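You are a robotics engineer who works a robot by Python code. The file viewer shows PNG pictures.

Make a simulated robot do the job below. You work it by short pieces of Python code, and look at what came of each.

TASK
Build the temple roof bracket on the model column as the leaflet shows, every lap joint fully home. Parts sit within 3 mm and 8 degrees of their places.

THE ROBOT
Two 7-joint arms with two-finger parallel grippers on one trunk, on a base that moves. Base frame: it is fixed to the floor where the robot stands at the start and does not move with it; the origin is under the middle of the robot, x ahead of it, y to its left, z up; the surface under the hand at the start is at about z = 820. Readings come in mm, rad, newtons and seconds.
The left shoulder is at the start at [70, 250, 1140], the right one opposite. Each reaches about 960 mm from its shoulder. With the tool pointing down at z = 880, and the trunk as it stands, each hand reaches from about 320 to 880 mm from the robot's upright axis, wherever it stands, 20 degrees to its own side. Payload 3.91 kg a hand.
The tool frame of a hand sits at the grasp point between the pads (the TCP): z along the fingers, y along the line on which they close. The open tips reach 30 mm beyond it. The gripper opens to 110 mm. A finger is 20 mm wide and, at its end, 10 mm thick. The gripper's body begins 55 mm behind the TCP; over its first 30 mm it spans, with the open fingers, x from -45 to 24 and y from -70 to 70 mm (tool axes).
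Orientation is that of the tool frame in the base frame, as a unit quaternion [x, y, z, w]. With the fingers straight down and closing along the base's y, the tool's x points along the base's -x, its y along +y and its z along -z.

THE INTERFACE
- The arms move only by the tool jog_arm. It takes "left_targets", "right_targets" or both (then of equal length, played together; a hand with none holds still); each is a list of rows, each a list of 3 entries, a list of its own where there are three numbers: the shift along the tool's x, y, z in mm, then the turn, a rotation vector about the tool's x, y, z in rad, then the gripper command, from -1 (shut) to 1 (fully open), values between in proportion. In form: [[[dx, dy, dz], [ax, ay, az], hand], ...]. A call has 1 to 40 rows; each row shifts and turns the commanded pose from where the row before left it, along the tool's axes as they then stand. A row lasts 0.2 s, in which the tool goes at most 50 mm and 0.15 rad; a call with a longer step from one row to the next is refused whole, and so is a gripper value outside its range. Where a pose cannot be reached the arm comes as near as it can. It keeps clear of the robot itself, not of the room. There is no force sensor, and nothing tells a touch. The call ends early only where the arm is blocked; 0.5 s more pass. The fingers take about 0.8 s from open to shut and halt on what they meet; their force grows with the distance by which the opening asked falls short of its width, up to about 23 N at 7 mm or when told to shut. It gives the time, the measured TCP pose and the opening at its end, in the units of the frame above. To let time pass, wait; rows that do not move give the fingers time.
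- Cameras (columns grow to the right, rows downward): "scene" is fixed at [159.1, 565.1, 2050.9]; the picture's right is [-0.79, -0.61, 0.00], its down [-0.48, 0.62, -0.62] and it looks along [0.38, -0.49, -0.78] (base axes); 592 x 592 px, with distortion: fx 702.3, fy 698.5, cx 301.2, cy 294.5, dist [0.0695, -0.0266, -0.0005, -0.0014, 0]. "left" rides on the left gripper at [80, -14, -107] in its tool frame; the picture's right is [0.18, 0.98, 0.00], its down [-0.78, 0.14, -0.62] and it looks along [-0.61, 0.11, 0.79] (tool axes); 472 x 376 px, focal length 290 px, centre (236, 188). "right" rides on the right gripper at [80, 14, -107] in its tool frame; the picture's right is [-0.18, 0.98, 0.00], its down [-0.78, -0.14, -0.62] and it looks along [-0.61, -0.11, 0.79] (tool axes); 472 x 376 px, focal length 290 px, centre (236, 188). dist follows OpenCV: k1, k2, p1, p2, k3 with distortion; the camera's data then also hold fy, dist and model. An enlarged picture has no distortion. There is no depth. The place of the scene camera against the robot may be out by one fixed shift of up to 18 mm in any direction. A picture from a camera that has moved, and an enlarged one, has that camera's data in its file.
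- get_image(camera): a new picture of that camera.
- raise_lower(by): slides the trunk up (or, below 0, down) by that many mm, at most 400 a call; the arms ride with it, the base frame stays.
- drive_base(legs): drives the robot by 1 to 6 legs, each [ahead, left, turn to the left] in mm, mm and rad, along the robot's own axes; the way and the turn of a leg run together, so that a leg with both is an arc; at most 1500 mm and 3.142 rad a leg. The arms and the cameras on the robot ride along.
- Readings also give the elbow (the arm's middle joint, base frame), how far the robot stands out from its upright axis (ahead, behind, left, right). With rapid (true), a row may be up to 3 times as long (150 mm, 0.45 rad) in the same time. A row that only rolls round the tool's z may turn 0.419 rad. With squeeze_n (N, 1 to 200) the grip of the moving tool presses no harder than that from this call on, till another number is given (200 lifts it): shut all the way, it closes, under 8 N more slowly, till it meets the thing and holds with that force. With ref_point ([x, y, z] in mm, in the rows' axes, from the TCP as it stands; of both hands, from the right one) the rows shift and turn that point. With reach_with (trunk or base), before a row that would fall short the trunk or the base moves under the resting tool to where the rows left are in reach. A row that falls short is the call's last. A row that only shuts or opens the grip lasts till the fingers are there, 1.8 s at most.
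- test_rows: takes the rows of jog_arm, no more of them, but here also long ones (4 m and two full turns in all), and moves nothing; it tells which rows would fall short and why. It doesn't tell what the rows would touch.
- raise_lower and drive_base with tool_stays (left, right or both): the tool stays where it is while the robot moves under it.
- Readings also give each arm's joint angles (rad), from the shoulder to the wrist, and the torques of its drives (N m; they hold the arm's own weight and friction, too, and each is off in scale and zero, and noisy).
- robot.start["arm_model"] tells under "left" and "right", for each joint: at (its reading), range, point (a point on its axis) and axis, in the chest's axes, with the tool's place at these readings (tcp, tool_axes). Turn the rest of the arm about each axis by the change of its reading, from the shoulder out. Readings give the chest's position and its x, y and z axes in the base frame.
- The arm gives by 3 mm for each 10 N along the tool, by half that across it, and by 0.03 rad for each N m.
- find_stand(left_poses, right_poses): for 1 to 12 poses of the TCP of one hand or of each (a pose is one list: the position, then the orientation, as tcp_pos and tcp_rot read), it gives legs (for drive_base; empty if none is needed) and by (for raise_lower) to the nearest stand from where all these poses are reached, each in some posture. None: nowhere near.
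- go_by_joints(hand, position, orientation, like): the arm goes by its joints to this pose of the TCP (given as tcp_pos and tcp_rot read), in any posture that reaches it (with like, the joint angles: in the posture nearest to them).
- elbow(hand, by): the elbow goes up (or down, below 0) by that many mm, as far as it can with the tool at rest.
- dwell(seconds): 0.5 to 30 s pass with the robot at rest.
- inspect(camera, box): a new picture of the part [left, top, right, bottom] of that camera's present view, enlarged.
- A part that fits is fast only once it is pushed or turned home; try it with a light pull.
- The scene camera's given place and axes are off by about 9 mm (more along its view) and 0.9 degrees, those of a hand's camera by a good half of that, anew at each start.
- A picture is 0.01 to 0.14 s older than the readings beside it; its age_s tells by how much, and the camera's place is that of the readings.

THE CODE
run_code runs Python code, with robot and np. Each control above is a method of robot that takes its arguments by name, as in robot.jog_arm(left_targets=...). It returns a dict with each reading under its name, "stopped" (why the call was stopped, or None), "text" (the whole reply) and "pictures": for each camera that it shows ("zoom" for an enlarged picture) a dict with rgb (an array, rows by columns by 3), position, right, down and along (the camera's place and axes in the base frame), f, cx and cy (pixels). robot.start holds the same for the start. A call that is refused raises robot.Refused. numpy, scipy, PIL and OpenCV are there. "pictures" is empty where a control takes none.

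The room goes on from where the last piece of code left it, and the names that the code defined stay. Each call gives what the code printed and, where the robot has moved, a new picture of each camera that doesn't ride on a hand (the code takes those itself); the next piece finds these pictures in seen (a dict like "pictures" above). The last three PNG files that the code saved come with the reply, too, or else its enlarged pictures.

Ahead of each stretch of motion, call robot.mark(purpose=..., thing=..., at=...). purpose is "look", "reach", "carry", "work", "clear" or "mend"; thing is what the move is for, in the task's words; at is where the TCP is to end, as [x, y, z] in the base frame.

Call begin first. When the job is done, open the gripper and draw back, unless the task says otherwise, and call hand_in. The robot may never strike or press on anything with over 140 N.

Request:
begin()

```text
The code runs in /workdir/runs/start0.
t: 0.0
left_tcp_pos: [655.3, 53.2, 1079.1]
left_tcp_rot: [-0.001, 1.0, 0.001, 0.0]
left_gripper_width: 110.3
left_joint angles: [1.487, 0.251, -1.072, 1.351, 1.368, -2.014, 1.033]
left_joint torques: [28.23, 1.09, 9.81, 2.16, -0.5, 0.19, -0.38]
left_elbow: [459.8, 332.7, 1115.5]
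right_tcp_pos: [442.7, -371.1, 1094.8]
right_tcp_rot: [-0.001, 1.0, 0.0, -0.001]
right_gripper_width: 110.1
right_joint angles: [1.396, 1.229, -0.923, 2.114, -1.363, 2.011, -2.231]
right_joint torques: [15.64, 2.6, 6.25, -1.4, 0.11, 0.09, 0.13]
right_elbow: [220.0, -620.3, 1125.9]
trunk travel left (down, up): [-575.0, 365.0]
robot x, y, heading: [0.2, 0.7, 0.003]
stands out: [710.0, 290.0, 416.0, 704.0]
chest position: [3.5, -1.0, 1139.8]
chest axes: [[1.0, 0.0, -0.0039], [0.0, 1.0, 0.0013], [0.0039, -0.0013, 1.0]]
at 0 s; pictures: scene
```

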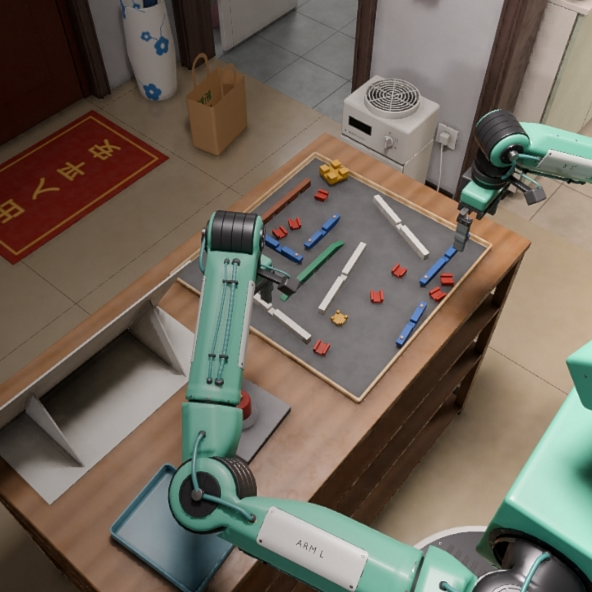

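```python
from PIL import Image
import json
print(robot.start.keys())
for k,v in robot.start.items():
    if k not in('pictures',): print(k, v)
def save(p,name):
    Image.fromarray(p['rgb']).save(name)
for c in ['left','right']:
    r=robot.get_image(camera=c)
    p=r['pictures'][c]
    print({k:v for k,v in p.items() if k!='rgb'})
    save(p,c+'.png')
r=robot.inspect(camera='scene',box=[230,130,510,410])
save(r['pictures']['zoom'],'z.png')
print({k:v for k,v in r['pictures']['zoom'].items() if k!='rgb'}, r['pictures']['zoom']['rgb'].shape)
```

```text
dict_keys(['stopped', 'text', 't', 'left_tcp_pos', 'left_tcp_rot', 'left_gripper_width', 'left_joint angles', 'left_joint torques', 'left_elbow', 'right_tcp_pos', 'right_tcp_rot', 'right_gripper_width', 'right_joint angles', 'right_joint torques', 'right_elbow', 'trunk travel left (down, up)', 'robot x, y, heading', 'stands out', 'chest position', 'chest axes', 'pictures', 'arm_model'])
stopped None
text t: 0.0
left_tcp_pos: [655.3, 53.2, 1079.1]
left_tcp_rot: [-0.001, 1.0, 0.001, 0.0]
left_gripper_width: 110.3
left_joint angles: [1.487, 0.251, -1.072, 1.351, 1.368, -2.014, 1.033]
left_joint torques: [28.23, 1.09, 9.81, 2.16, -0.5, 0.19, -0.38]
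left_elbow: [459.8, 332.7, 1115.5]
right_tcp_pos: [442.7, -371.1, 1094.8]
right_tcp_rot: [-0.001, 1.0, 0.0, -0.001]
right_gripper_width: 110.1
right_joint angles: [1.396, 1.229, -0.923, 2.114, -1.363, 2.011, -2.231]
right_joint torques: [15.64, 2.6, 6.25, -1.4, 0.11, 0.09, 0.13]
right_elbow: [220.0, -620.3, 1125.9]
trunk travel left (down, up): [-575.0, 365.0]
robot x, y, heading: [0.2, 0.7, 0.003]
stands out: [710.0, 290.0, 416.0, 704.0]
chest position: [3.5, -1.0, 1139.8]
chest axes: [[1.0, 0.0, -0.0039], [0.0, 1.0, 0.0013], [0.0039, -0.0013, 1.0]]
t 0.0
left_tcp_pos [655.3, 53.2, 1079.1]
left_tcp_rot [-0.001, 1.0, 0.001, 0.0]
left_gripper_width 110.3
left_joint angles [1.487, 0.251, -1.072, 1.351, 1.368, -2.014, 1.033]
left_joint torques [28.23, 1.09, 9.81, 2.16, -0.5, 0.19, -0.38]
left_elbow [459.8, 332.7, 1115.5]
right_tcp_pos [442.7, -371.1, 1094.8]
right_tcp_rot [-0.001, 1.0, 0.0, -0.001]
right_gripper_width 110.1
right_joint angles [1.396, 1.229, -0.923, 2.114, -1.363, 2.011, -2.231]
right_joint torques [15.64, 2.6, 6.25, -1.4, 0.11, 0.09, 0.13]
right_elbow [220.0, -620.3, 1125.9]
trunk travel left (down, up) [-575.0, 365.0]
robot x, y, heading [0.2, 0.7, 0.003]
stands out [710.0, 290.0, 416.0, 704.0]
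chest position [3.5, -1.0, 1139.8]
chest axes [[1.0, 0.0, -0.0039], [0.0, 1.0, 0.0013], [0.0039, -0.0013, 1.0]]
arm_model {'left': {'at': [1.4872, 0.25185, -1.07198, 1.35036, 1.36834, -2.01341, 1.03254], 'range': [[-1.15192, 2.96706], [-0.40143, 2.56563], [-2.56563, 2.56563], [0.03491, 2.51327], [-2.86234, 2.86234], [-2.00713, 2.00713], [-3.00197, 3.00197]], 'point': [[65.6, 175.9, 0.4], [65.6, 251.5, 0.3], [181.4, 281.4, -9.0], [456.8, 334.2, -21.5], [529.2, 251.0, 26.2], [645.2, 56.1, 135.0], [645.6, 56.0, 80.0]], 'axis': [[0.0, -1.0, 0.0013], [0.0796, 0.0013, 0.9968], [-0.9654, -0.2491, 0.0775], [0.0489, -0.4645, -0.8842], [-0.4611, 0.7748, -0.4325], [-0.858, -0.5135, -0.0051], [-0.0068, 0.0014, 1.0]], 'slides': [False, False, False, False, False, False, False], 'tcp': [646.5, 55.8, -55.0], 'tool_axes': [[-1.0, -0.001, -0.0068], [-0.001, 1.0, -0.0014], [0.0068, -0.0014, -1.0]]}, 'right': {'at': [1.39591, 1.22784, -0.92398, 2.11307, -1.36345, 2.0101, -2.22966], 'range': [[-1.15192, 2.96706], [-0.40143, 2.56563], [-2.56563, 2.56563], [0.03491, 2.51327], [-2.86234, 2.86234], [-2.00713, 2.00713], [-3.00197, 3.00197]], 'point': [[65.6, -172.9, 0.8], [65.6, -248.5, 0.9], [105.3, -361.5, -5.8], [215.0, -619.8, -12.1], [294.6, -548.4, 42.4], [433.3, -368.1, 150.0], [433.7, -368.2, 95.0]], 'axis': [[0.0, -1.0, 0.0013], [-0.1701, -0.0013, -0.9854], [0.3313, -0.9419, -0.0559], [-0.4235, -0.2014, 0.8832], [0.5512, 0.7164, 0.4277], [-0.7906, 0.6122, -0.0065], [0.0068, -0.0019, -1.0]], 'slides': [False, False, False, False, False, False, False], 'tcp': [434.6, -368.5, -40.0], 'tool_axes': [[-1.0, 0.0, -0.0068], [0.0, 1.0, -0.0019], [0.0068, -0.0019, -1.0]]}}
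{'position': array([ 574.6,   36.9, 1187.7]), 'right': array([-1.776e-01,  9.841e-01,  4.000e-04]), 'down': array([0.7767, 0.1399, 0.6142]), 'along': array([ 0.6043,  0.1094, -0.7892]), 'f': 290.1, 'cx': 236.0, 'cy': 188.0, 'age_s': 0.123}
{'position': array([ 364.1, -356.5, 1204.5]), 'right': array([ 1.786e-01,  9.839e-01, -5.000e-04]), 'down': array([ 0.7762, -0.1406,  0.6146]), 'along': array([ 0.6047, -0.1101, -0.7889]), 'f': 290.1, 'cx': 236.0, 'cy': 188.0, 'age_s': 0.107}
{'position': array([ 159.1,  565.1, 2050.9]), 'right': array([-0.7893, -0.614 ,  0.    ]), 'down': array([-0.4813,  0.6187, -0.6209]), 'along': array([ 0.3812, -0.4901, -0.7839]), 'f': 1481.7, 'cx': 151.7, 'cy': 347.3, 'age_s': 0.1} (592, 592, 3)
at 0 s; pictures: left.png, right.png, z.png
```

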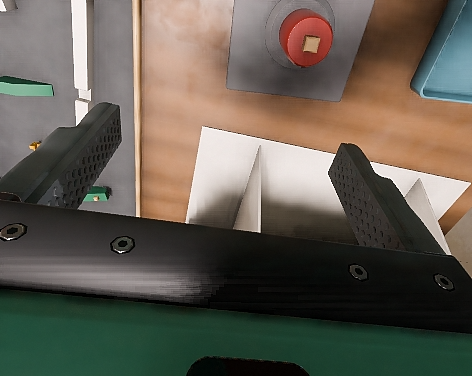

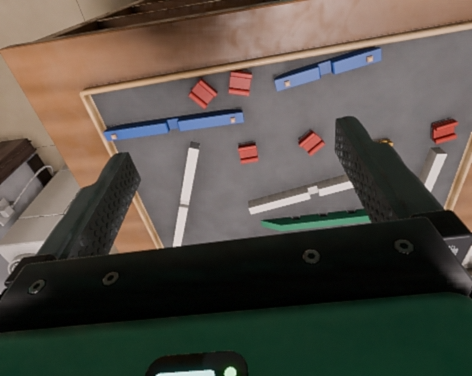

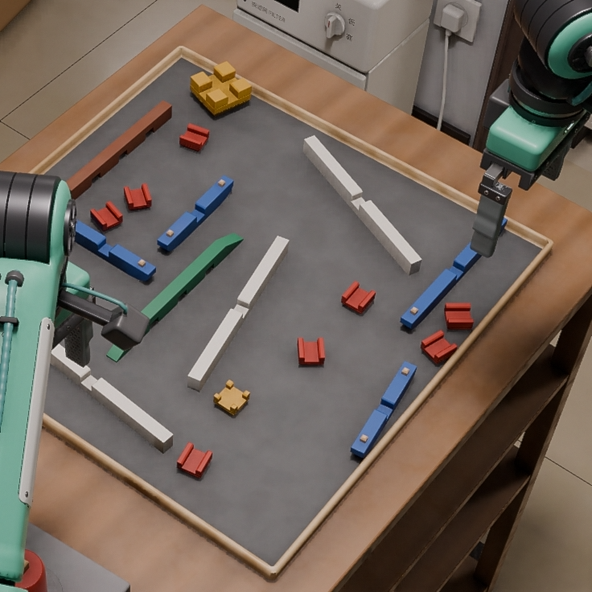

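```python
r=robot.inspect(camera='scene',box=[0,250,290,540]); save(r['pictures']['zoom'],'z1.png')
r=robot.inspect(camera='scene',box=[200,350,320,470]); save(r['pictures']['zoom'],'z2.png')
r=robot.inspect(camera='left',box=[220,0,380,120]); save(r['pictures']['zoom'],'z3.png')
```

```text
at 0 s; pictures: z1.png, z2.png, z3.png
```

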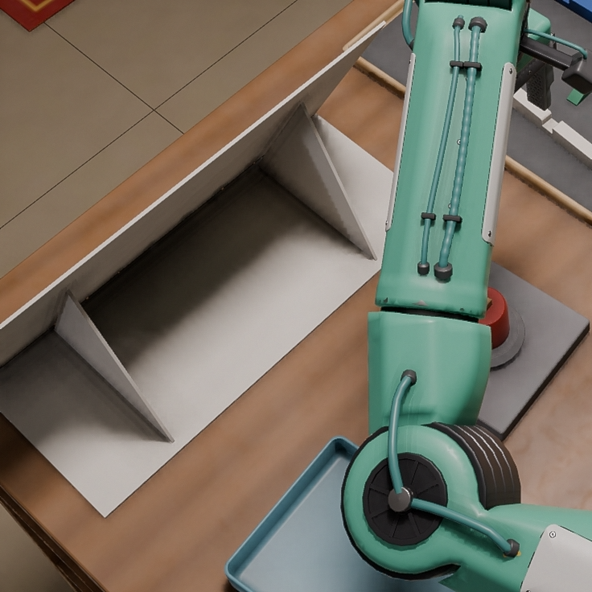

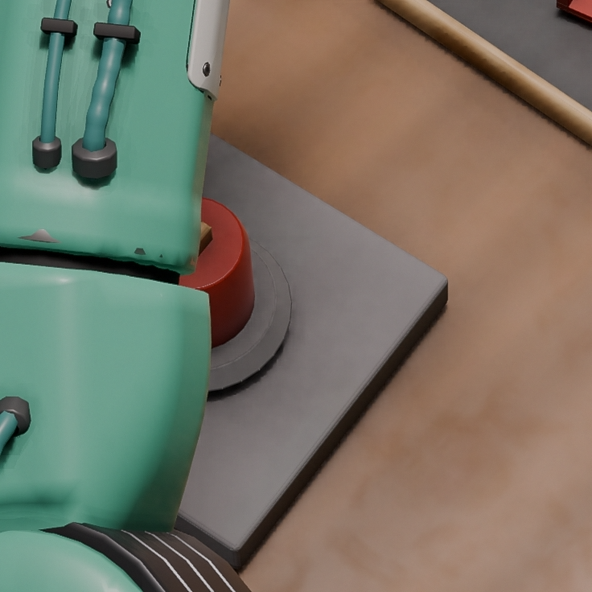

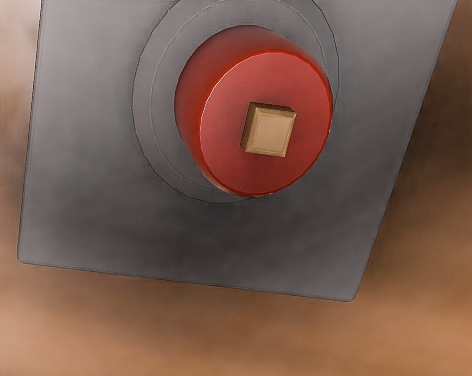

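```python
import cv2
from scipy.spatial.transform import Rotation as Rot
np.set_printoptions(precision=3,suppress=True)
def ray(p,u,v):
    if p.get('dist') is not None:
        K=np.array([[p['f'],0,p['cx']],[0,p.get('fy',p['f']),p['cy']],[0,0,1]])
        x,y=cv2.undistortPoints(np.array([[[u,v]]],float),K,np.array(p['dist']))[0,0]
    else:
        x=(u-p['cx'])/p['f']; y=(v-p['cy'])/p.get('fy',p['f'])
    d=x*np.array(p['right'])+y*np.array(p['down'])+np.array(p['along'])
    return np.array(p['position'],float),d/np.linalg.norm(d)
def onz(p,u,v,z):
    o,d=ray(p,u,v); return o+d*(z-o[2])/d[2]
def proj(p,X):
    X=np.atleast_2d(np.array(X,float))-np.array(p['position'])
    c=np.stack([X@np.array(p['right']),X@np.array(p['down']),X@np.array(p['along'])],1)
    if p.get('dist') is not None:
        K=np.array([[p['f'],0,p['cx']],[0,p.get('fy',p['f']),p['cy']],[0,0,1]])
        return cv2.projectPoints(c,np.zeros(3),np.zeros(3),K,np.array(p['dist']))[0][:,0]
    return np.stack([p['cx']+p['f']*c[:,0]/c[:,2],p['cy']+p.get('fy',p['f'])*c[:,1]/c[:,2]],1)
def tri(obs):
    A=np.zeros((3,3));b=np.zeros(3)
    for p,u,v in obs:
        o,d=ray(p,u,v);M=np.eye(3)-np.outer(d,d);A+=M;b+=M@o
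    X=np.linalg.solve(A,b)
    return X,[np.linalg.norm(np.cross(X-ray(p,u,v)[0],ray(p,u,v)[1])) for p,u,v in obs]
S0=robot.get_image(camera='scene')['pictures']['scene']
print({k:v for k,v in S0.items() if k!='rgb'})
L0=robot.get_image(camera='left')['pictures']['left']
R0=robot.get_image(camera='right')['pictures']['right']
for n,(u,v) in dict(standNL=(51,502),standFR=(156,305),tray1=(359,401),tray2=(492,245),tray3=(316,153),tray4=(172,274),plate1=(290,408),plate2=(248,462),tabNR=(530,243),tabFR=(326,133),tabFL=(0,385)).items():
    print(n,onz(S0,u,v,820))
for n,(u,v) in dict(standNR=(202,127),standNL=(470,181),pl1=(226,88),pl2=(340,101),peg=(312,43),gus=(260,146),gus2=(420,178)).items():
    print(n,onz(L0,u,v,820))
print(tri([(S0,51,502),(L0,470,181)]))
print(tri([(S0,83,465),(L0,420,178)]))
print(tri([(S0,184,377),(L0,260,146)]))
```

```text
{'position': array([ 159.1,  565.1, 2050.9]), 'right': array([-0.789, -0.614,  0.   ]), 'down': array([-0.481,  0.619, -0.621]), 'along': array([ 0.381, -0.49 , -0.784]), 'f': 702.3, 'cx': 301.2, 'cy': 294.5, 'fy': 698.5, 'dist': array([ 0.07 , -0.027, -0.001, -0.001,  0.   ]), 'model': 'radial', 'age_s': 0.1}
standNL [818.257 446.251 820.   ]
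standFR [991.719  15.222 820.   ]
tray1 [499.674 -60.411 820.   ]
tray2 [ 494.364 -598.799  820.   ]
tray3 [1022.262 -608.757  820.   ]
tray4 [1027.166  -70.806  820.   ]
plate1 [598.316  36.386 820.   ]
plate2 [589.202 174.143 820.   ]
tabNR [ 427.178 -658.751  820.   ]
tabFR [1050.661 -691.396  820.   ]
tabFL [1090.677  349.345  820.   ]
standNR [759.49   22.745 820.   ]
standNL [776.958 448.576 820.   ]
pl1 [700.488  46.911 820.   ]
pl2 [690.851 195.669 820.   ]
peg [631.48 136.63 820.  ]
gus [774.41  108.322 820.   ]
gus2 [785.602 367.671 820.   ]
(array([792.876, 448.13 , 828.832]), [np.float64(18.20623826229707), np.float64(18.206238262296882)])
(array([802.385, 368.007, 828.023]), [np.float64(18.55868796357233), np.float64(18.55868796357258)])
(array([800.042, 111.743, 808.97 ]), [np.float64(17.257801273301155), np.float64(17.257801273301347)])
at 0 s; pictures: none, as the robot has not moved
```

```python
import time
def zoom(cam,box,name=None):
    p=robot.inspect(camera=cam,box=[int(round(b)) for b in box])['pictures']['zoom']
    if name: save(p,name)
    return p
Z1=zoom('scene',[0,250,290,540])
def onplane(p,u,v,n,c):
    o,d=ray(p,u,v); n=np.array(n,float); return o+d*(c-o@n)/(d@n)
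b=onz(Z1,318,115,822); print('panel bottom right',b)
print('top right',onplane(Z1,385,22,[0,1,0],b[1]))
print('gusset far bottom',onz(Z1,262,168,822),'tip',onz(Z1,375,258,822))
print('gusset top',onplane(Z1,303,104,[0,1,0],onz(Z1,262,168,822)[1]))
za=zoom('scene',[250,145,370,265],'za.png')
zb=zoom('scene',[360,190,480,310],'zb.png')
zc=zoom('scene',[245,235,375,365],'zc.png')
```

```text
panel bottom right [985.891  16.203 822.   ]
top right [ 844.302   16.203 1073.702]
gusset far bottom [982.277 102.012 822.   ] tip [812.27  109.374 822.   ]
gusset top [ 875.61   102.012 1015.437]
at 0 s; pictures: za.png, zb.png, zc.png
```

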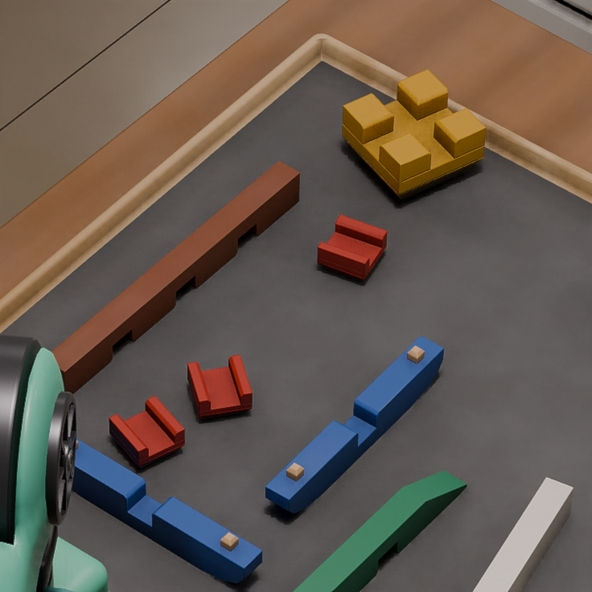

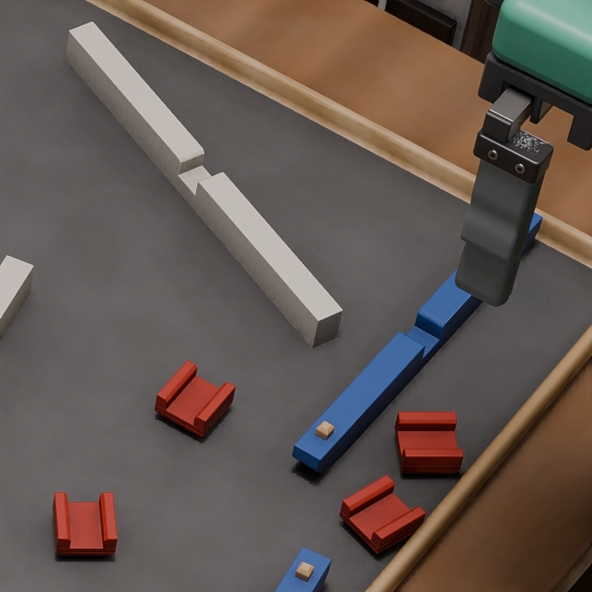

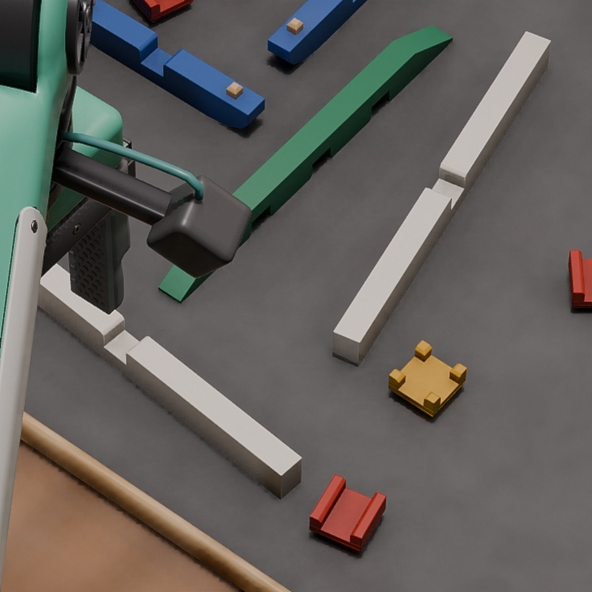

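```python
for n,(u,v) in dict(tabNR=(2,50),tabN2=(270,1),tray2=(83,93),peg1=(114,135),peg2=(232,119),peg3=(287,84),peg4=(370,59)).items():
    print(n,onz(R0,u,v,820),onz(R0,u,v,840))
for n,(u,v) in dict(peg2=(325,429),peg3=(305,570)).items():
    print('scene',n,onz(zb,u,v,840))
print(tri([(zb,325,429),(R0,232,119)]),tri([(zb,305,570),(R0,287,84)]))
print('big block',onz(za,415,130,840),'brown end',onz(za,285,170,838), onz(za,60,360,838))
for z in (150,250,350):
    print('base rim',[onz(S0,u,v,z)[:2] for u,v in [(413,545),(440,531),(480,526)]])
zd=zoom('scene',[380,400,592,592],'zd.png')
ze=zoom('right',[0,0,236,188],'ze.png')
zf=zoom('left',[0,0,200,220],'zf.png')
```

```text
tabNR [ 396.615 -654.196  820.   ] [ 394.923 -638.712  840.   ]
tabN2 [ 404.748 -325.404  820.   ] [ 402.634 -327.022  840.   ]
tray2 [ 463.661 -582.939  820.   ] [ 458.482 -571.16   840.   ]
peg1 [ 529.59  -569.106  820.   ] [ 520.982 -558.047  840.   ]
peg2 [ 535.824 -393.6    820.   ] [ 526.891 -391.67   840.   ]
peg3 [ 500.416 -313.348  820.   ] [ 493.326 -315.592  840.   ]
peg4 [ 487.887 -209.242  820.   ] [ 481.448 -216.902  840.   ]
scene peg2 [ 558.498 -402.958  840.   ]
scene peg3 [ 522.709 -328.02   840.   ]
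(array([ 542.386, -394.345,  841.734]), [np.float64(15.023902898463078), np.float64(15.02390289846319)]) (array([ 505.138, -316.956,  849.18 ]), [np.float64(14.227299575398217), np.float64(14.227299575398314)])
big block [ 928.351 -561.057  840.   ] brown end [ 964.357 -497.297  838.   ] [ 968.187 -321.541  838.   ]
base rim [array([ 320.757, -129.643]), array([ 283.411, -206.598]), array([ 205.502, -285.479])]
base rim [array([312.253, -93.095]), array([ 276.872, -166.002]), array([ 203.061, -240.733])]
base rim [array([303.749, -56.547]), array([ 270.332, -125.405]), array([ 200.62 , -195.987])]
at 0 s; pictures: zd.png, ze.png, zf.png
```

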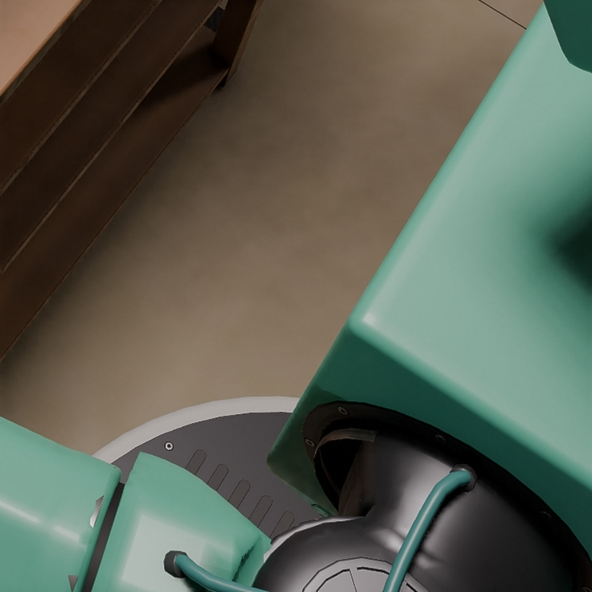

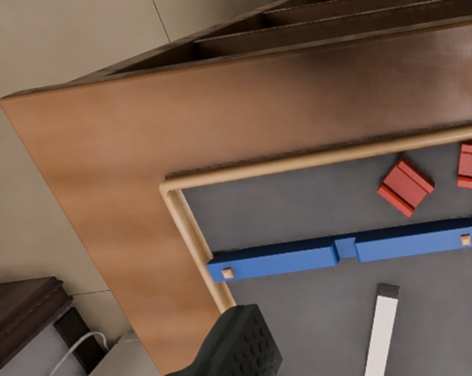

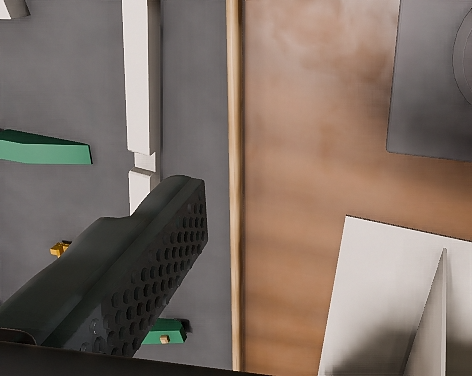

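```python
from scipy.spatial.transform import Slerp
from scipy.optimize import least_squares
print([onz(S0,u,v,820)[:2] for u,v in [(530,243),(420,372),(312,498)]])
print('green arm',onz(L0,96,195,838),'yellow',onz(L0,35,146,835))
ST={'r':robot.start}
def upd(r):
    ST['r']=r; return r
def pose(h,r=None):
    r=r or ST['r']; return np.array(r[h+'_tcp_pos'],float),Rot.from_quat(r[h+'_tcp_rot'])
def down(yaw_deg,tilt_deg=0,tilt_dir=0):
    "tool down; tool x points along azimuth yaw; tool z leans toward azimuth tilt_dir"
    a=np.radians(yaw_deg); x=np.array([np.cos(a),np.sin(a),0]); z=np.array([0,0,-1.]); y=np.cross(z,x)
    R=Rot.from_matrix(np.stack([x,y,z],1))
    b=np.radians(tilt_dir); ax=np.cross(z,[np.cos(b),np.sin(b),0])
    return Rot.from_rotvec(ax*np.radians(tilt_deg))*R
def yaw_of(R):
    x=R.as_matrix()[:,0]; return np.degrees(np.arctan2(x[1],x[0]))
def to_rows(p0,R0_,poses,grips):
    rows=[];p,R=p0,R0_
    for (q,Q),g in zip(poses,grips):
        rows.append([[float(v) for v in R.inv().apply(q-p)],[float(v) for v in (R.inv()*Q).as_rotvec()],float(g)]); p,R=q,Q
    return rows
def path(p0,R0_,wps,vmax=42,wmax=0.13,blend=30,minrows=2,n=None):
    "smooth path through waypoints [(pos,Rot)], corners rounded, eased ends"
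    P=[np.array(p0,float)]+[np.array(w[0],float) for w in wps]; Q=[R0_]+[w[1] for w in wps]
    c=[max(np.linalg.norm(P[i+1]-P[i])/vmax,(Q[i].inv()*Q[i+1]).magnitude()/wmax,1e-3) for i in range(len(wps))]
    s=np.r_[0,np.cumsum(c)]; sl=Slerp(s,Rot.concatenate(Q)); Pm=np.array(P)
    lin=lambda t:np.array([np.interp(t,s,Pm[:,k]) for k in range(3)])
    def pos(t):
        for i in range(1,len(P)-1):
            la=np.linalg.norm(P[i]-P[i-1]); lb=np.linalg.norm(P[i+1]-P[i])
            ta=c[i-1]*min(0.5,blend/max(la,1e-6)); tb=c[i]*min(0.5,blend/max(lb,1e-6))
            if s[i]-ta<t<s[i]+tb:
                u=(t-s[i]+ta)/(ta+tb); return (1-u)**2*lin(s[i]-ta)+2*u*(1-u)*P[i]+u*u*lin(s[i]+tb)
        return lin(t)
    N=n or max(minrows,int(np.ceil(s[-1]+(1.6 if s[-1]>2 else 0.5))))
    w=np.ones(N)
    if N>=5: w[0]=0.5; w[-1]=0.3; w[-2]=0.65
    elif N>=3: w[0]=0.7; w[-1]=0.6
    T=np.minimum(np.cumsum(w)/w.sum()*s[-1],s[-1])
    return [(pos(t),sl([t])[0]) for t in T]
GR={'left':1.0,'right':1.0}
def g_of(w): return float(np.clip(w/55.0-1,-1,1))
def plan(h,wps,grip=None,start=None,gfrac=(0.1,0.8),**k):
    p0,R0_=start or pose(h); ps=path(p0,R0_,wps,**k); N=len(ps)
    g1=GR[h] if grip is None else grip
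    gs=[GR[h]+(g1-GR[h])*np.clip(((i+1)/N-gfrac[0])/(gfrac[1]-gfrac[0]),0,1) for i in range(N)]
    return to_rows(p0,R0_,ps,gs)
def brief(r,hs=('left','right')):
    for h in hs:
        p,R=pose(h,r); print(h,p,'yaw %.2f'%yaw_of(R),'z-axis',R.as_matrix()[:,2],'w',r[h+'_gripper_width'],'q',r[h+'_joint angles'],'elbow',r[h+'_elbow'])
    print('t',r['t'],'stopped',r['stopped'],'base',r['robot x, y, heading'],'chest',r['chest position'])
# kinematics
AM=robot.start['arm_model']
def fk(h,q):
    m=AM[h]; R=np.eye(3); t=np.zeros(3); pts=[]
    for i in range(7):
        a=np.array(m['axis'][i]);a=a/np.linalg.norm(a); p=np.array(m['point'][i]); pts.append(R@p+t)
        Ri=Rot.from_rotvec(a*(q[i]-m['at'][i])).as_matrix(); t=t+R@(p-Ri@p); R=R@Ri
    return R@np.array(m['tcp'])+t, R@np.array(m['tool_axes']).T, np.array(pts)
def ik(h,p,R,base,q0,chz=1140,wreg=0.5):
    Rb=Rot.from_euler('z',base[2]); pc=Rb.inv().apply(np.array(p)-[base[0],base[1],chz])-[3.5,0,0]; Rc=(Rb.inv()*R).as_matrix()
    lo,hi=np.array(AM[h]['range']).T
    def f(q):
        a,B,_=fk(h,q); return np.r_[a-pc,200*Rot.from_matrix(Rc.T@B).as_rotvec(),wreg*(q-q0)]
    s=least_squares(f,np.clip(q0,lo+0.031,hi-0.031),bounds=(lo+0.03,hi-0.03))
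    return s.x,np.linalg.norm(s.fun[:6])
q=np.array(robot.start['left_joint angles'])
for tgt,y,tl in [((700,110,1150),135,0),((750,170,1170),90,3),((820,210,1170),45,5),((890,215,1150),0,6)]:
    q,e=ik('left',tgt,down(y,tl),(75,0,0),q); print(q,e)
q=np.array(robot.start['left_joint angles'])
for tgt,y,tl in [((700,110,1150),225,0),((750,170,1170),270,3),((820,210,1170),315,5),((890,215,1150),0,6)]:
    q,e=ik('left',tgt,down(y,tl),(75,0,0),q); print(q,e)
```

```text
[array([ 427.178, -658.751]), array([ 440.083, -193.176]), array([452.23 , 156.132])]
green arm [ 894.583 -126.599  838.   ] yellow [ 821.5   -201.085  835.   ]
[ 1.69   0.413 -1.225  1.432  1.634 -1.977  0.267] 0.0014678182965687041
[ 1.731  0.459 -1.243  1.287  1.562 -1.962 -0.728] 0.0016082941925987916
[ 1.766  0.402 -1.304  0.994  1.486 -1.888 -1.763] 0.002144279430597808
[ 1.784  0.201 -1.371  0.531  1.433 -1.778 -2.815] 0.004793318791089048
[ 1.69   0.413 -1.225  1.432  1.634 -1.977  1.837] 0.001421895274837656
[ 1.728  0.459 -1.238  1.287  1.559 -1.964  2.413] 0.0007875004845761414
[ 1.749  0.397 -1.266  0.995  1.455 -1.905  2.947] 0.000715229567324669
[ 1.663 -0.24   0.829  0.531 -0.902 -1.911  2.972] 0.05673466516524141
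at 0 s; pictures: none, as the robot has not moved
```

```python
robot.mark(purpose='look',thing='leaflet',at=[885,225,1160])
r=upd(robot.drive_base(legs=[[75,0,0]])); brief(r)
rows=plan('left',[((745,110,1145),down(130)),((790,180,1175),down(70,3)),((885,225,1160),down(2,6))],wmax=0.135)
print(len(rows)); t=robot.test_rows(left_targets=rows); print(t['text'])
```

```text
left [ 732.3   52.6 1079.7] yaw -180.00 z-axis [-0.002  0.004 -1.   ] w 110.3 q [1.487, 0.251, -1.073, 1.347, 1.368, -2.014, 1.031] elbow [540.3, 330.7, 1115.0]
right [ 520.9 -372.7 1093.9] yaw -179.89 z-axis [-0.004  0.002 -1.   ] w 110.1 q [1.396, 1.227, -0.923, 2.112, -1.361, 2.011, -2.231] elbow [294.4, -623.3, 1127.5]
t 1.5 stopped None base [78.0, 0.6, 0.001] chest [81.3, -1.7, 1140.1]
25
every row is in reach
at 2 s; pictures: scene
```

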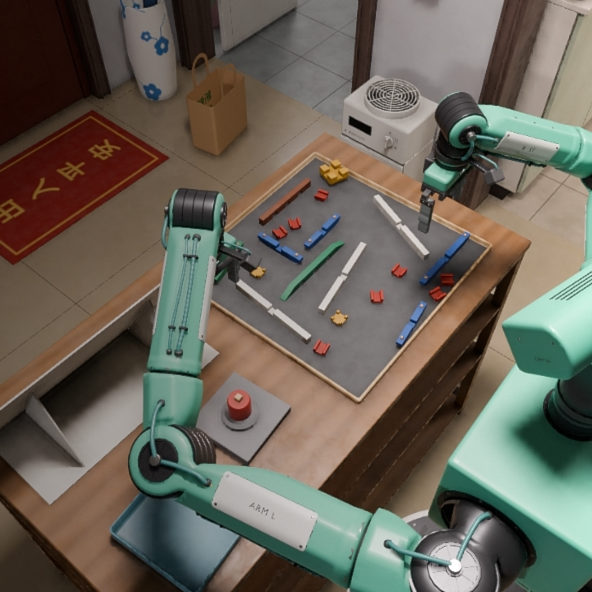

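```python
import pickle
PICS={}
def snap(cam,key,box=None,show=False):
    if box is None: r=robot.get_image(camera=cam); p=r['pictures'][cam]
    else: r=robot.inspect(camera=cam,box=[int(round(b)) for b in box]); p=r['pictures']['zoom']
    p=dict(p); p['cam']=cam; p['box']=box
    if cam!='scene':
        rr=r if cam+'_tcp_pos' in r else ST['r']
        p['tcp']=pose(cam,rr); p['q']=rr[cam+'_joint angles']; p['w']=rr[cam+'_gripper_width']
    PICS[key]=p
    if show: save(p,key+'.png')
    return p
def mosaic(cam,key,box=None,k=3,show=False):
    "stitch k-times enlarged tiles into one pinhole picture"
    W,H=(592,592) if cam=='scene' else (472,376)
    box=box or [0,0,W,H]; tw,th=W/k,H/k
    nx=int(np.ceil((box[2]-box[0])/(tw-4)-0.03)); ny=int(np.ceil((box[3]-box[1])/(th-4)-0.03))
    xs=np.linspace(box[0],max(box[0],box[2]-tw),nx); ys=np.linspace(box[1],max(box[1],box[3]-th),ny)
    full=snap(cam,'_f'); out=dict(full); out.pop('dist',None); out.pop('fy',None)
    out['f']=full['f']*k; out['cx']=(full['cx']-box[0])*k; out['cy']=(full['cy']-box[1])*k
    img=np.zeros((int((box[3]-box[1])*k),int((box[2]-box[0])*k),3),np.uint8)
    for y in ys:
        for x in xs:
            t=snap(cam,'_t',[x,y,min(W,x+tw),min(H,y+th)])
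            B=lambda p:np.stack([p['right'],p['down'],p['along']],1)
            K=lambda p:np.array([[p['f'],0,p['cx']],[0,p.get('fy',p['f']),p['cy']],[0,0,1]])
            Hm=K(out)@np.linalg.inv(B(out))@B(t)@np.linalg.inv(K(t))
            w=cv2.warpPerspective(t['rgb'],Hm,img.shape[1::-1],flags=cv2.INTER_CUBIC,borderMode=cv2.BORDER_REPLICATE)
            m=cv2.warpPerspective(np.ones(t['rgb'].shape[:2],np.uint8),Hm,img.shape[1::-1],flags=cv2.INTER_NEAREST)>0
            img[m]=w[m]
    out['rgb']=img; PICS[key]=out
    if show: save(out,key+'.png')
    return out
r=robot.get_image(camera='left'); print(r.keys()); 
t=robot.inspect(camera='left',box=[100,50,200,130]); print({k:v for k,v in t['pictures']['zoom'].items() if k!='rgb'},t['pictures']['zoom']['rgb'].shape)
t0=time.time()
mosaic('left','L1',[0,0,472,250],3,True); mosaic('right','R1',[0,0,472,250],3,True); print(time.time()-t0)
mosaic('scene','S1',[150,130,510,470],4,True)
print(robot.get_image(camera='left')['text'])
```

```text
dict_keys(['stopped', 'text', 'taken', 'pictures'])
{'position': array([ 650.9,   35.8, 1187.2]), 'right': array([-0.176,  0.984,  0.002]), 'down': array([0.777, 0.138, 0.614]), 'along': array([ 0.604,  0.11 , -0.789]), 'f': 1363.6, 'cx': 640.2, 'cy': 648.6, 'age_s': 0.123} (376, 472, 3)
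28.942491054534912
taken
at 2 s; pictures: L1.png, R1.png, S1.png
```

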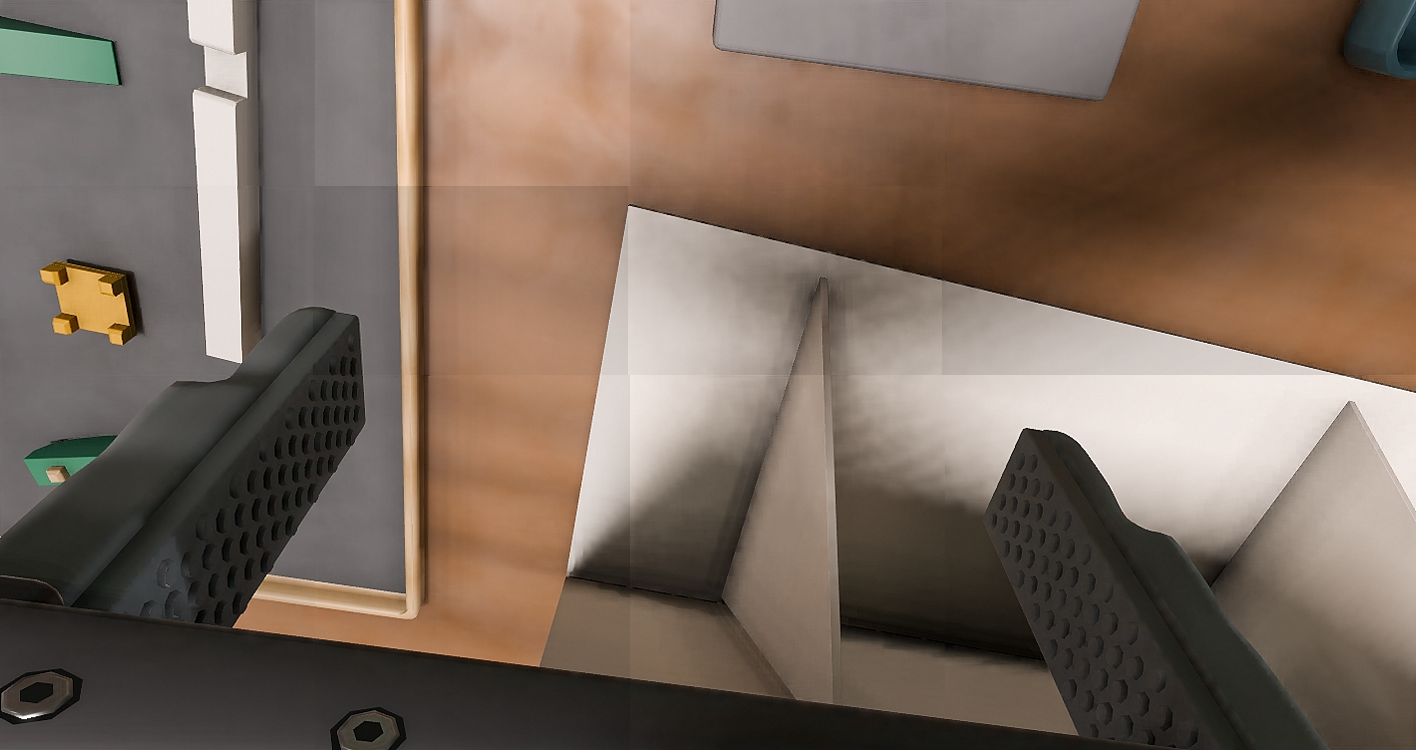

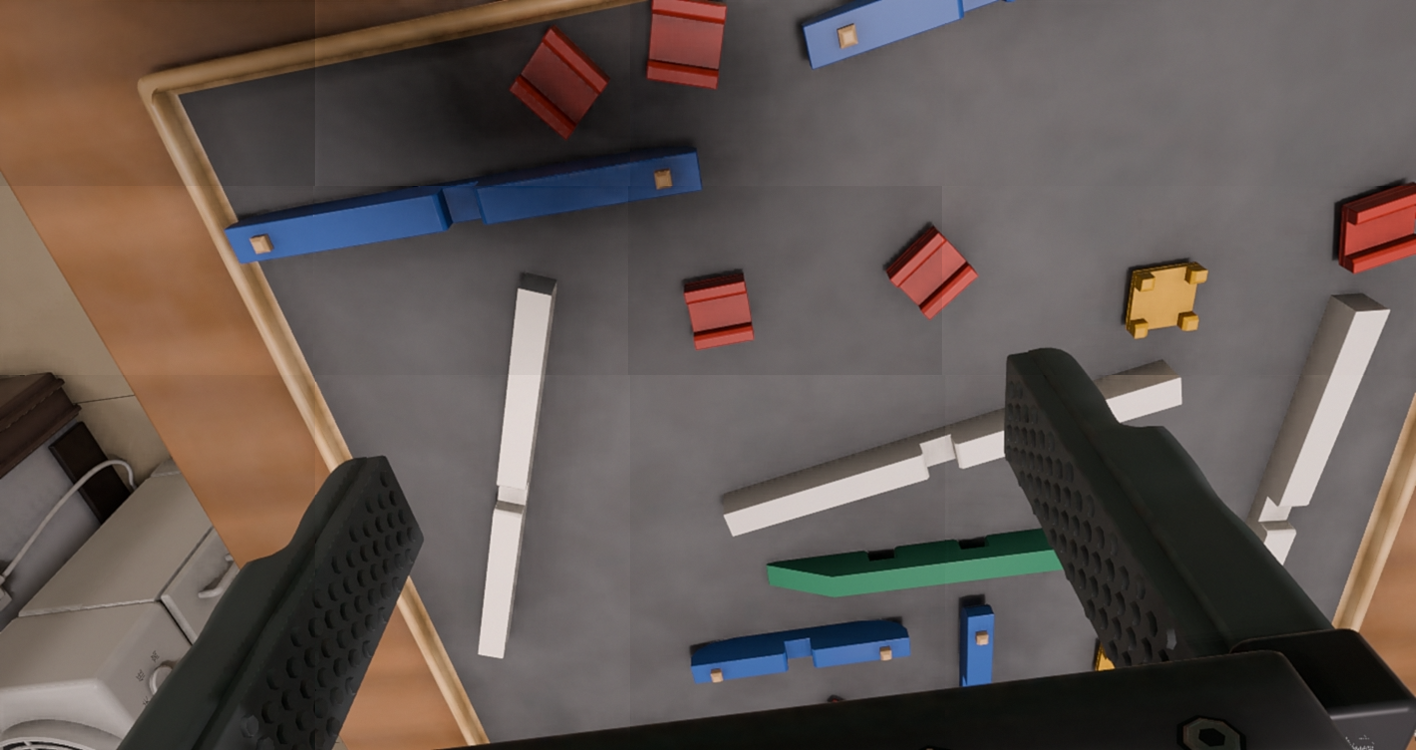

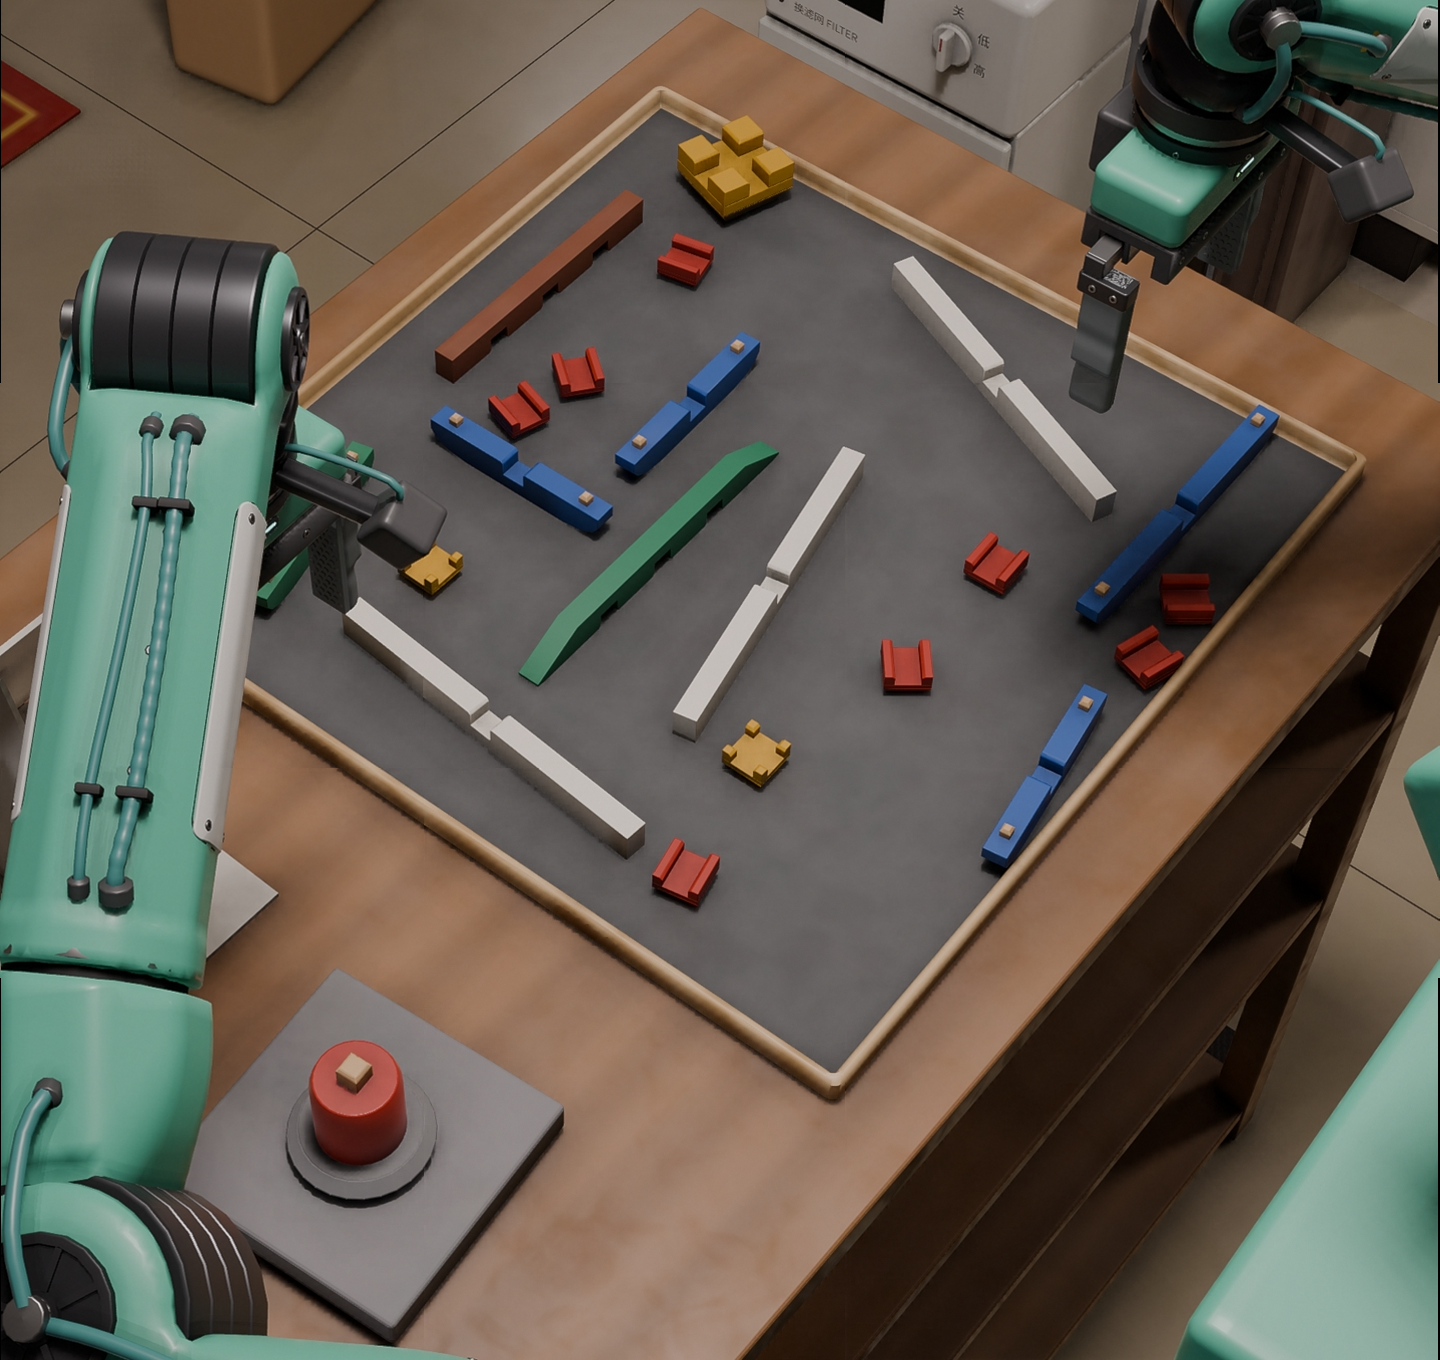

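```python
robot.mark(purpose='look',thing='leaflet',at=[885,225,1160])
rows=plan('left',[((738,95,1150),down(145)),((785,175,1180),down(75,3)),((885,225,1162),down(2,6))],wmax=0.135)
r=upd(robot.jog_arm(left_targets=rows)); brief(r)
snap('left','L2f',show=True); mosaic('left','L2',[0,0,472,250],3,True);
```

```text
left [ 881.9  225.4 1161.5] yaw 1.98 z-axis [ 0.108 -0.004 -0.994] w 110.3 q [1.829, 0.276, -1.459, 0.637, 1.539, -1.773, -2.738] elbow [524.5, 338.4, 1242.3]
right [ 518.6 -371.8 1094.7] yaw -179.89 z-axis [-0.002  0.002 -1.   ] w 110.1 q [1.405, 1.232, -0.937, 2.114, -1.361, 2.004, -2.232] elbow [295.9, -621.0, 1127.0]
t 7.7 stopped None base [77.8, 0.6, 0.001] chest [79.9, -1.8, 1139.6]
at 8 s; pictures: scene, L2f.png, L2.png
```

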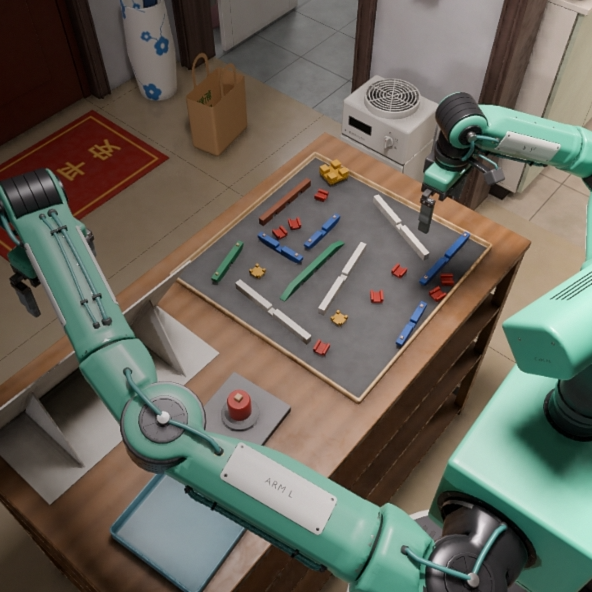

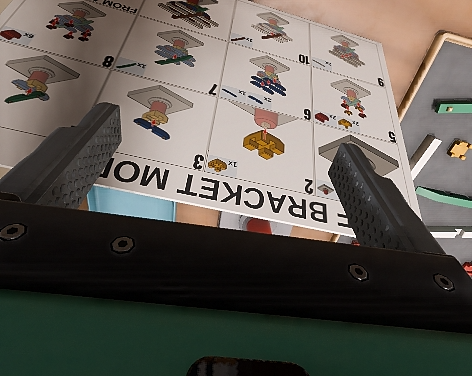

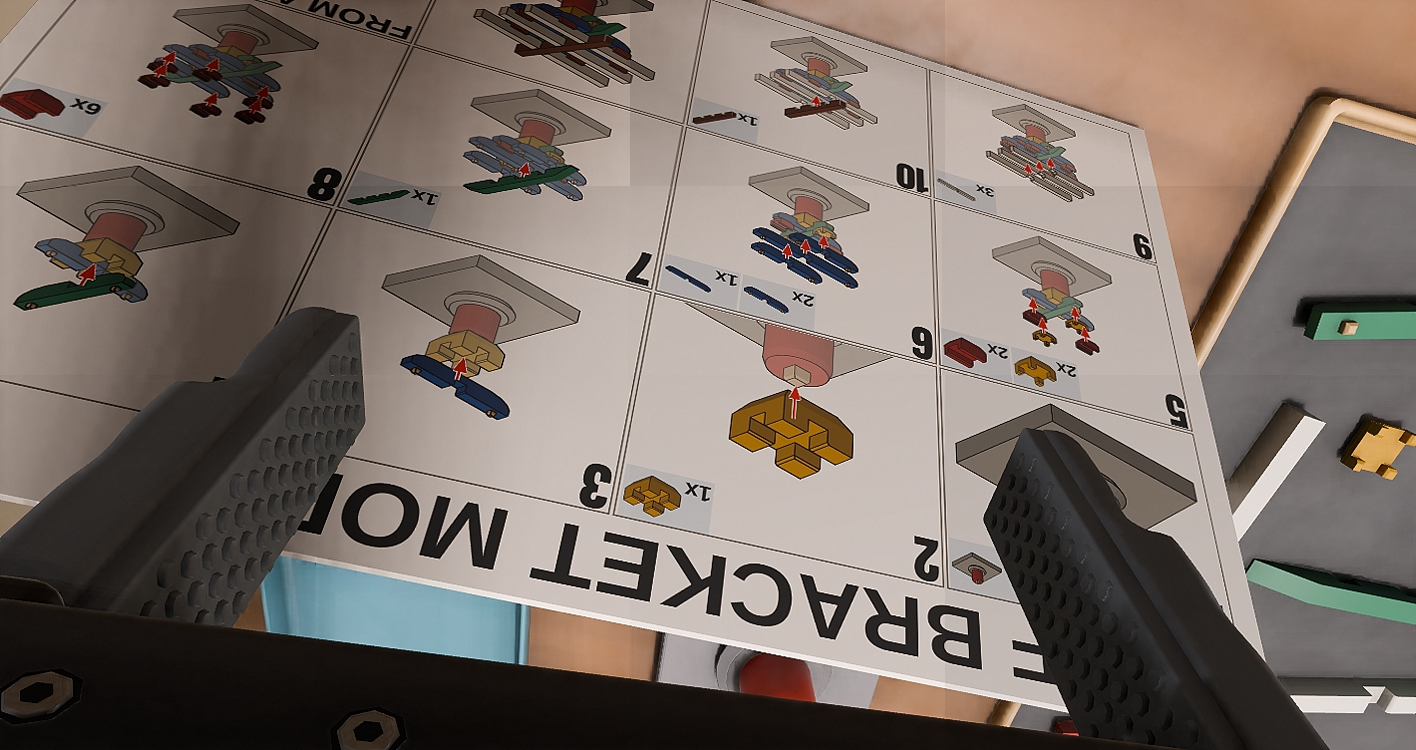

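```python
L2=mosaic('left','L2x',[0,0,472,235],6)
L2s=PICS['L2']
br=onz(L2s,1143,128,823); print(br)
# fit the panel's plane so that the grid is rectangular
def panel(par):
    tilt,yaw=par
    e1=np.array([np.sin(yaw),np.cos(yaw),0]); h=np.array([np.cos(yaw),-np.sin(yaw),0])
    e2=-h*np.sin(tilt)+np.array([0,0,1])*np.cos(tilt); n=np.cross(e1,e2); return e1,e2,n
pts={'a':(930,71),'b':(944,587),'c':(708,3),'d':(615,514),'e':(1157,263),'f':(414,46),'g':(1192,431),'h':(335,208)}
def uv(par,k):
    e1,e2,n=panel(par); X=onplane(L2s,*pts[k],n,n@br)-br; return np.array([X@e1,X@e2])
s=least_squares(lambda par:[uv(par,'a')[0]-uv(par,'b')[0],uv(par,'c')[0]-uv(par,'d')[0],uv(par,'e')[1]-uv(par,'f')[1],uv(par,'g')[1]-uv(par,'h')[1],uv(par,'b')[1]-uv(par,'d')[1],uv(par,'f')[0]-uv(par,'h')[0]],[0.5,0.03])
print(np.degrees(s.x),s.fun,{k:uv(s.x,k) for k in pts})
e1,e2,n=panel(s.x)
def rect(p,u0,u1,v0,v1,ppm):
    U,V=np.meshgrid(np.arange(u0,u1,1/ppm),np.arange(v1,v0,-1/ppm))
    X=br+U[...,None]*e1+V[...,None]*e2
    m=proj(p,X.reshape(-1,3)).reshape(*U.shape,2).astype(np.float32)
    return cv2.remap(p['rgb'],m[...,0],m[...,1],cv2.INTER_CUBIC)
Image.fromarray(rect(L2,-5,430,-5,300,3.6)).save('leaf.png')
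Image.fromarray(rect(L2,0,215,0,175,7)).save('leafA.png')
Image.fromarray(rect(L2,205,420,0,175,7)).save('leafB.png')
```

```text
[953.804  18.82  823.   ]
[30.043  2.729] [-0.464  0.535 -0.333  0.121  0.629 -1.467] {'a': array([109.742,   8.56 ]), 'b': array([110.206, 271.989]), 'c': array([213.221,  10.406]), 'd': array([212.686, 271.359]), 'e': array([ 7.648, 93.885]), 'f': array([315.606,  94.218]), 'g': array([  7.216, 182.775]), 'h': array([317.074, 182.655])}
at 8 s; pictures: leaf.png, leafA.png, leafB.png
```

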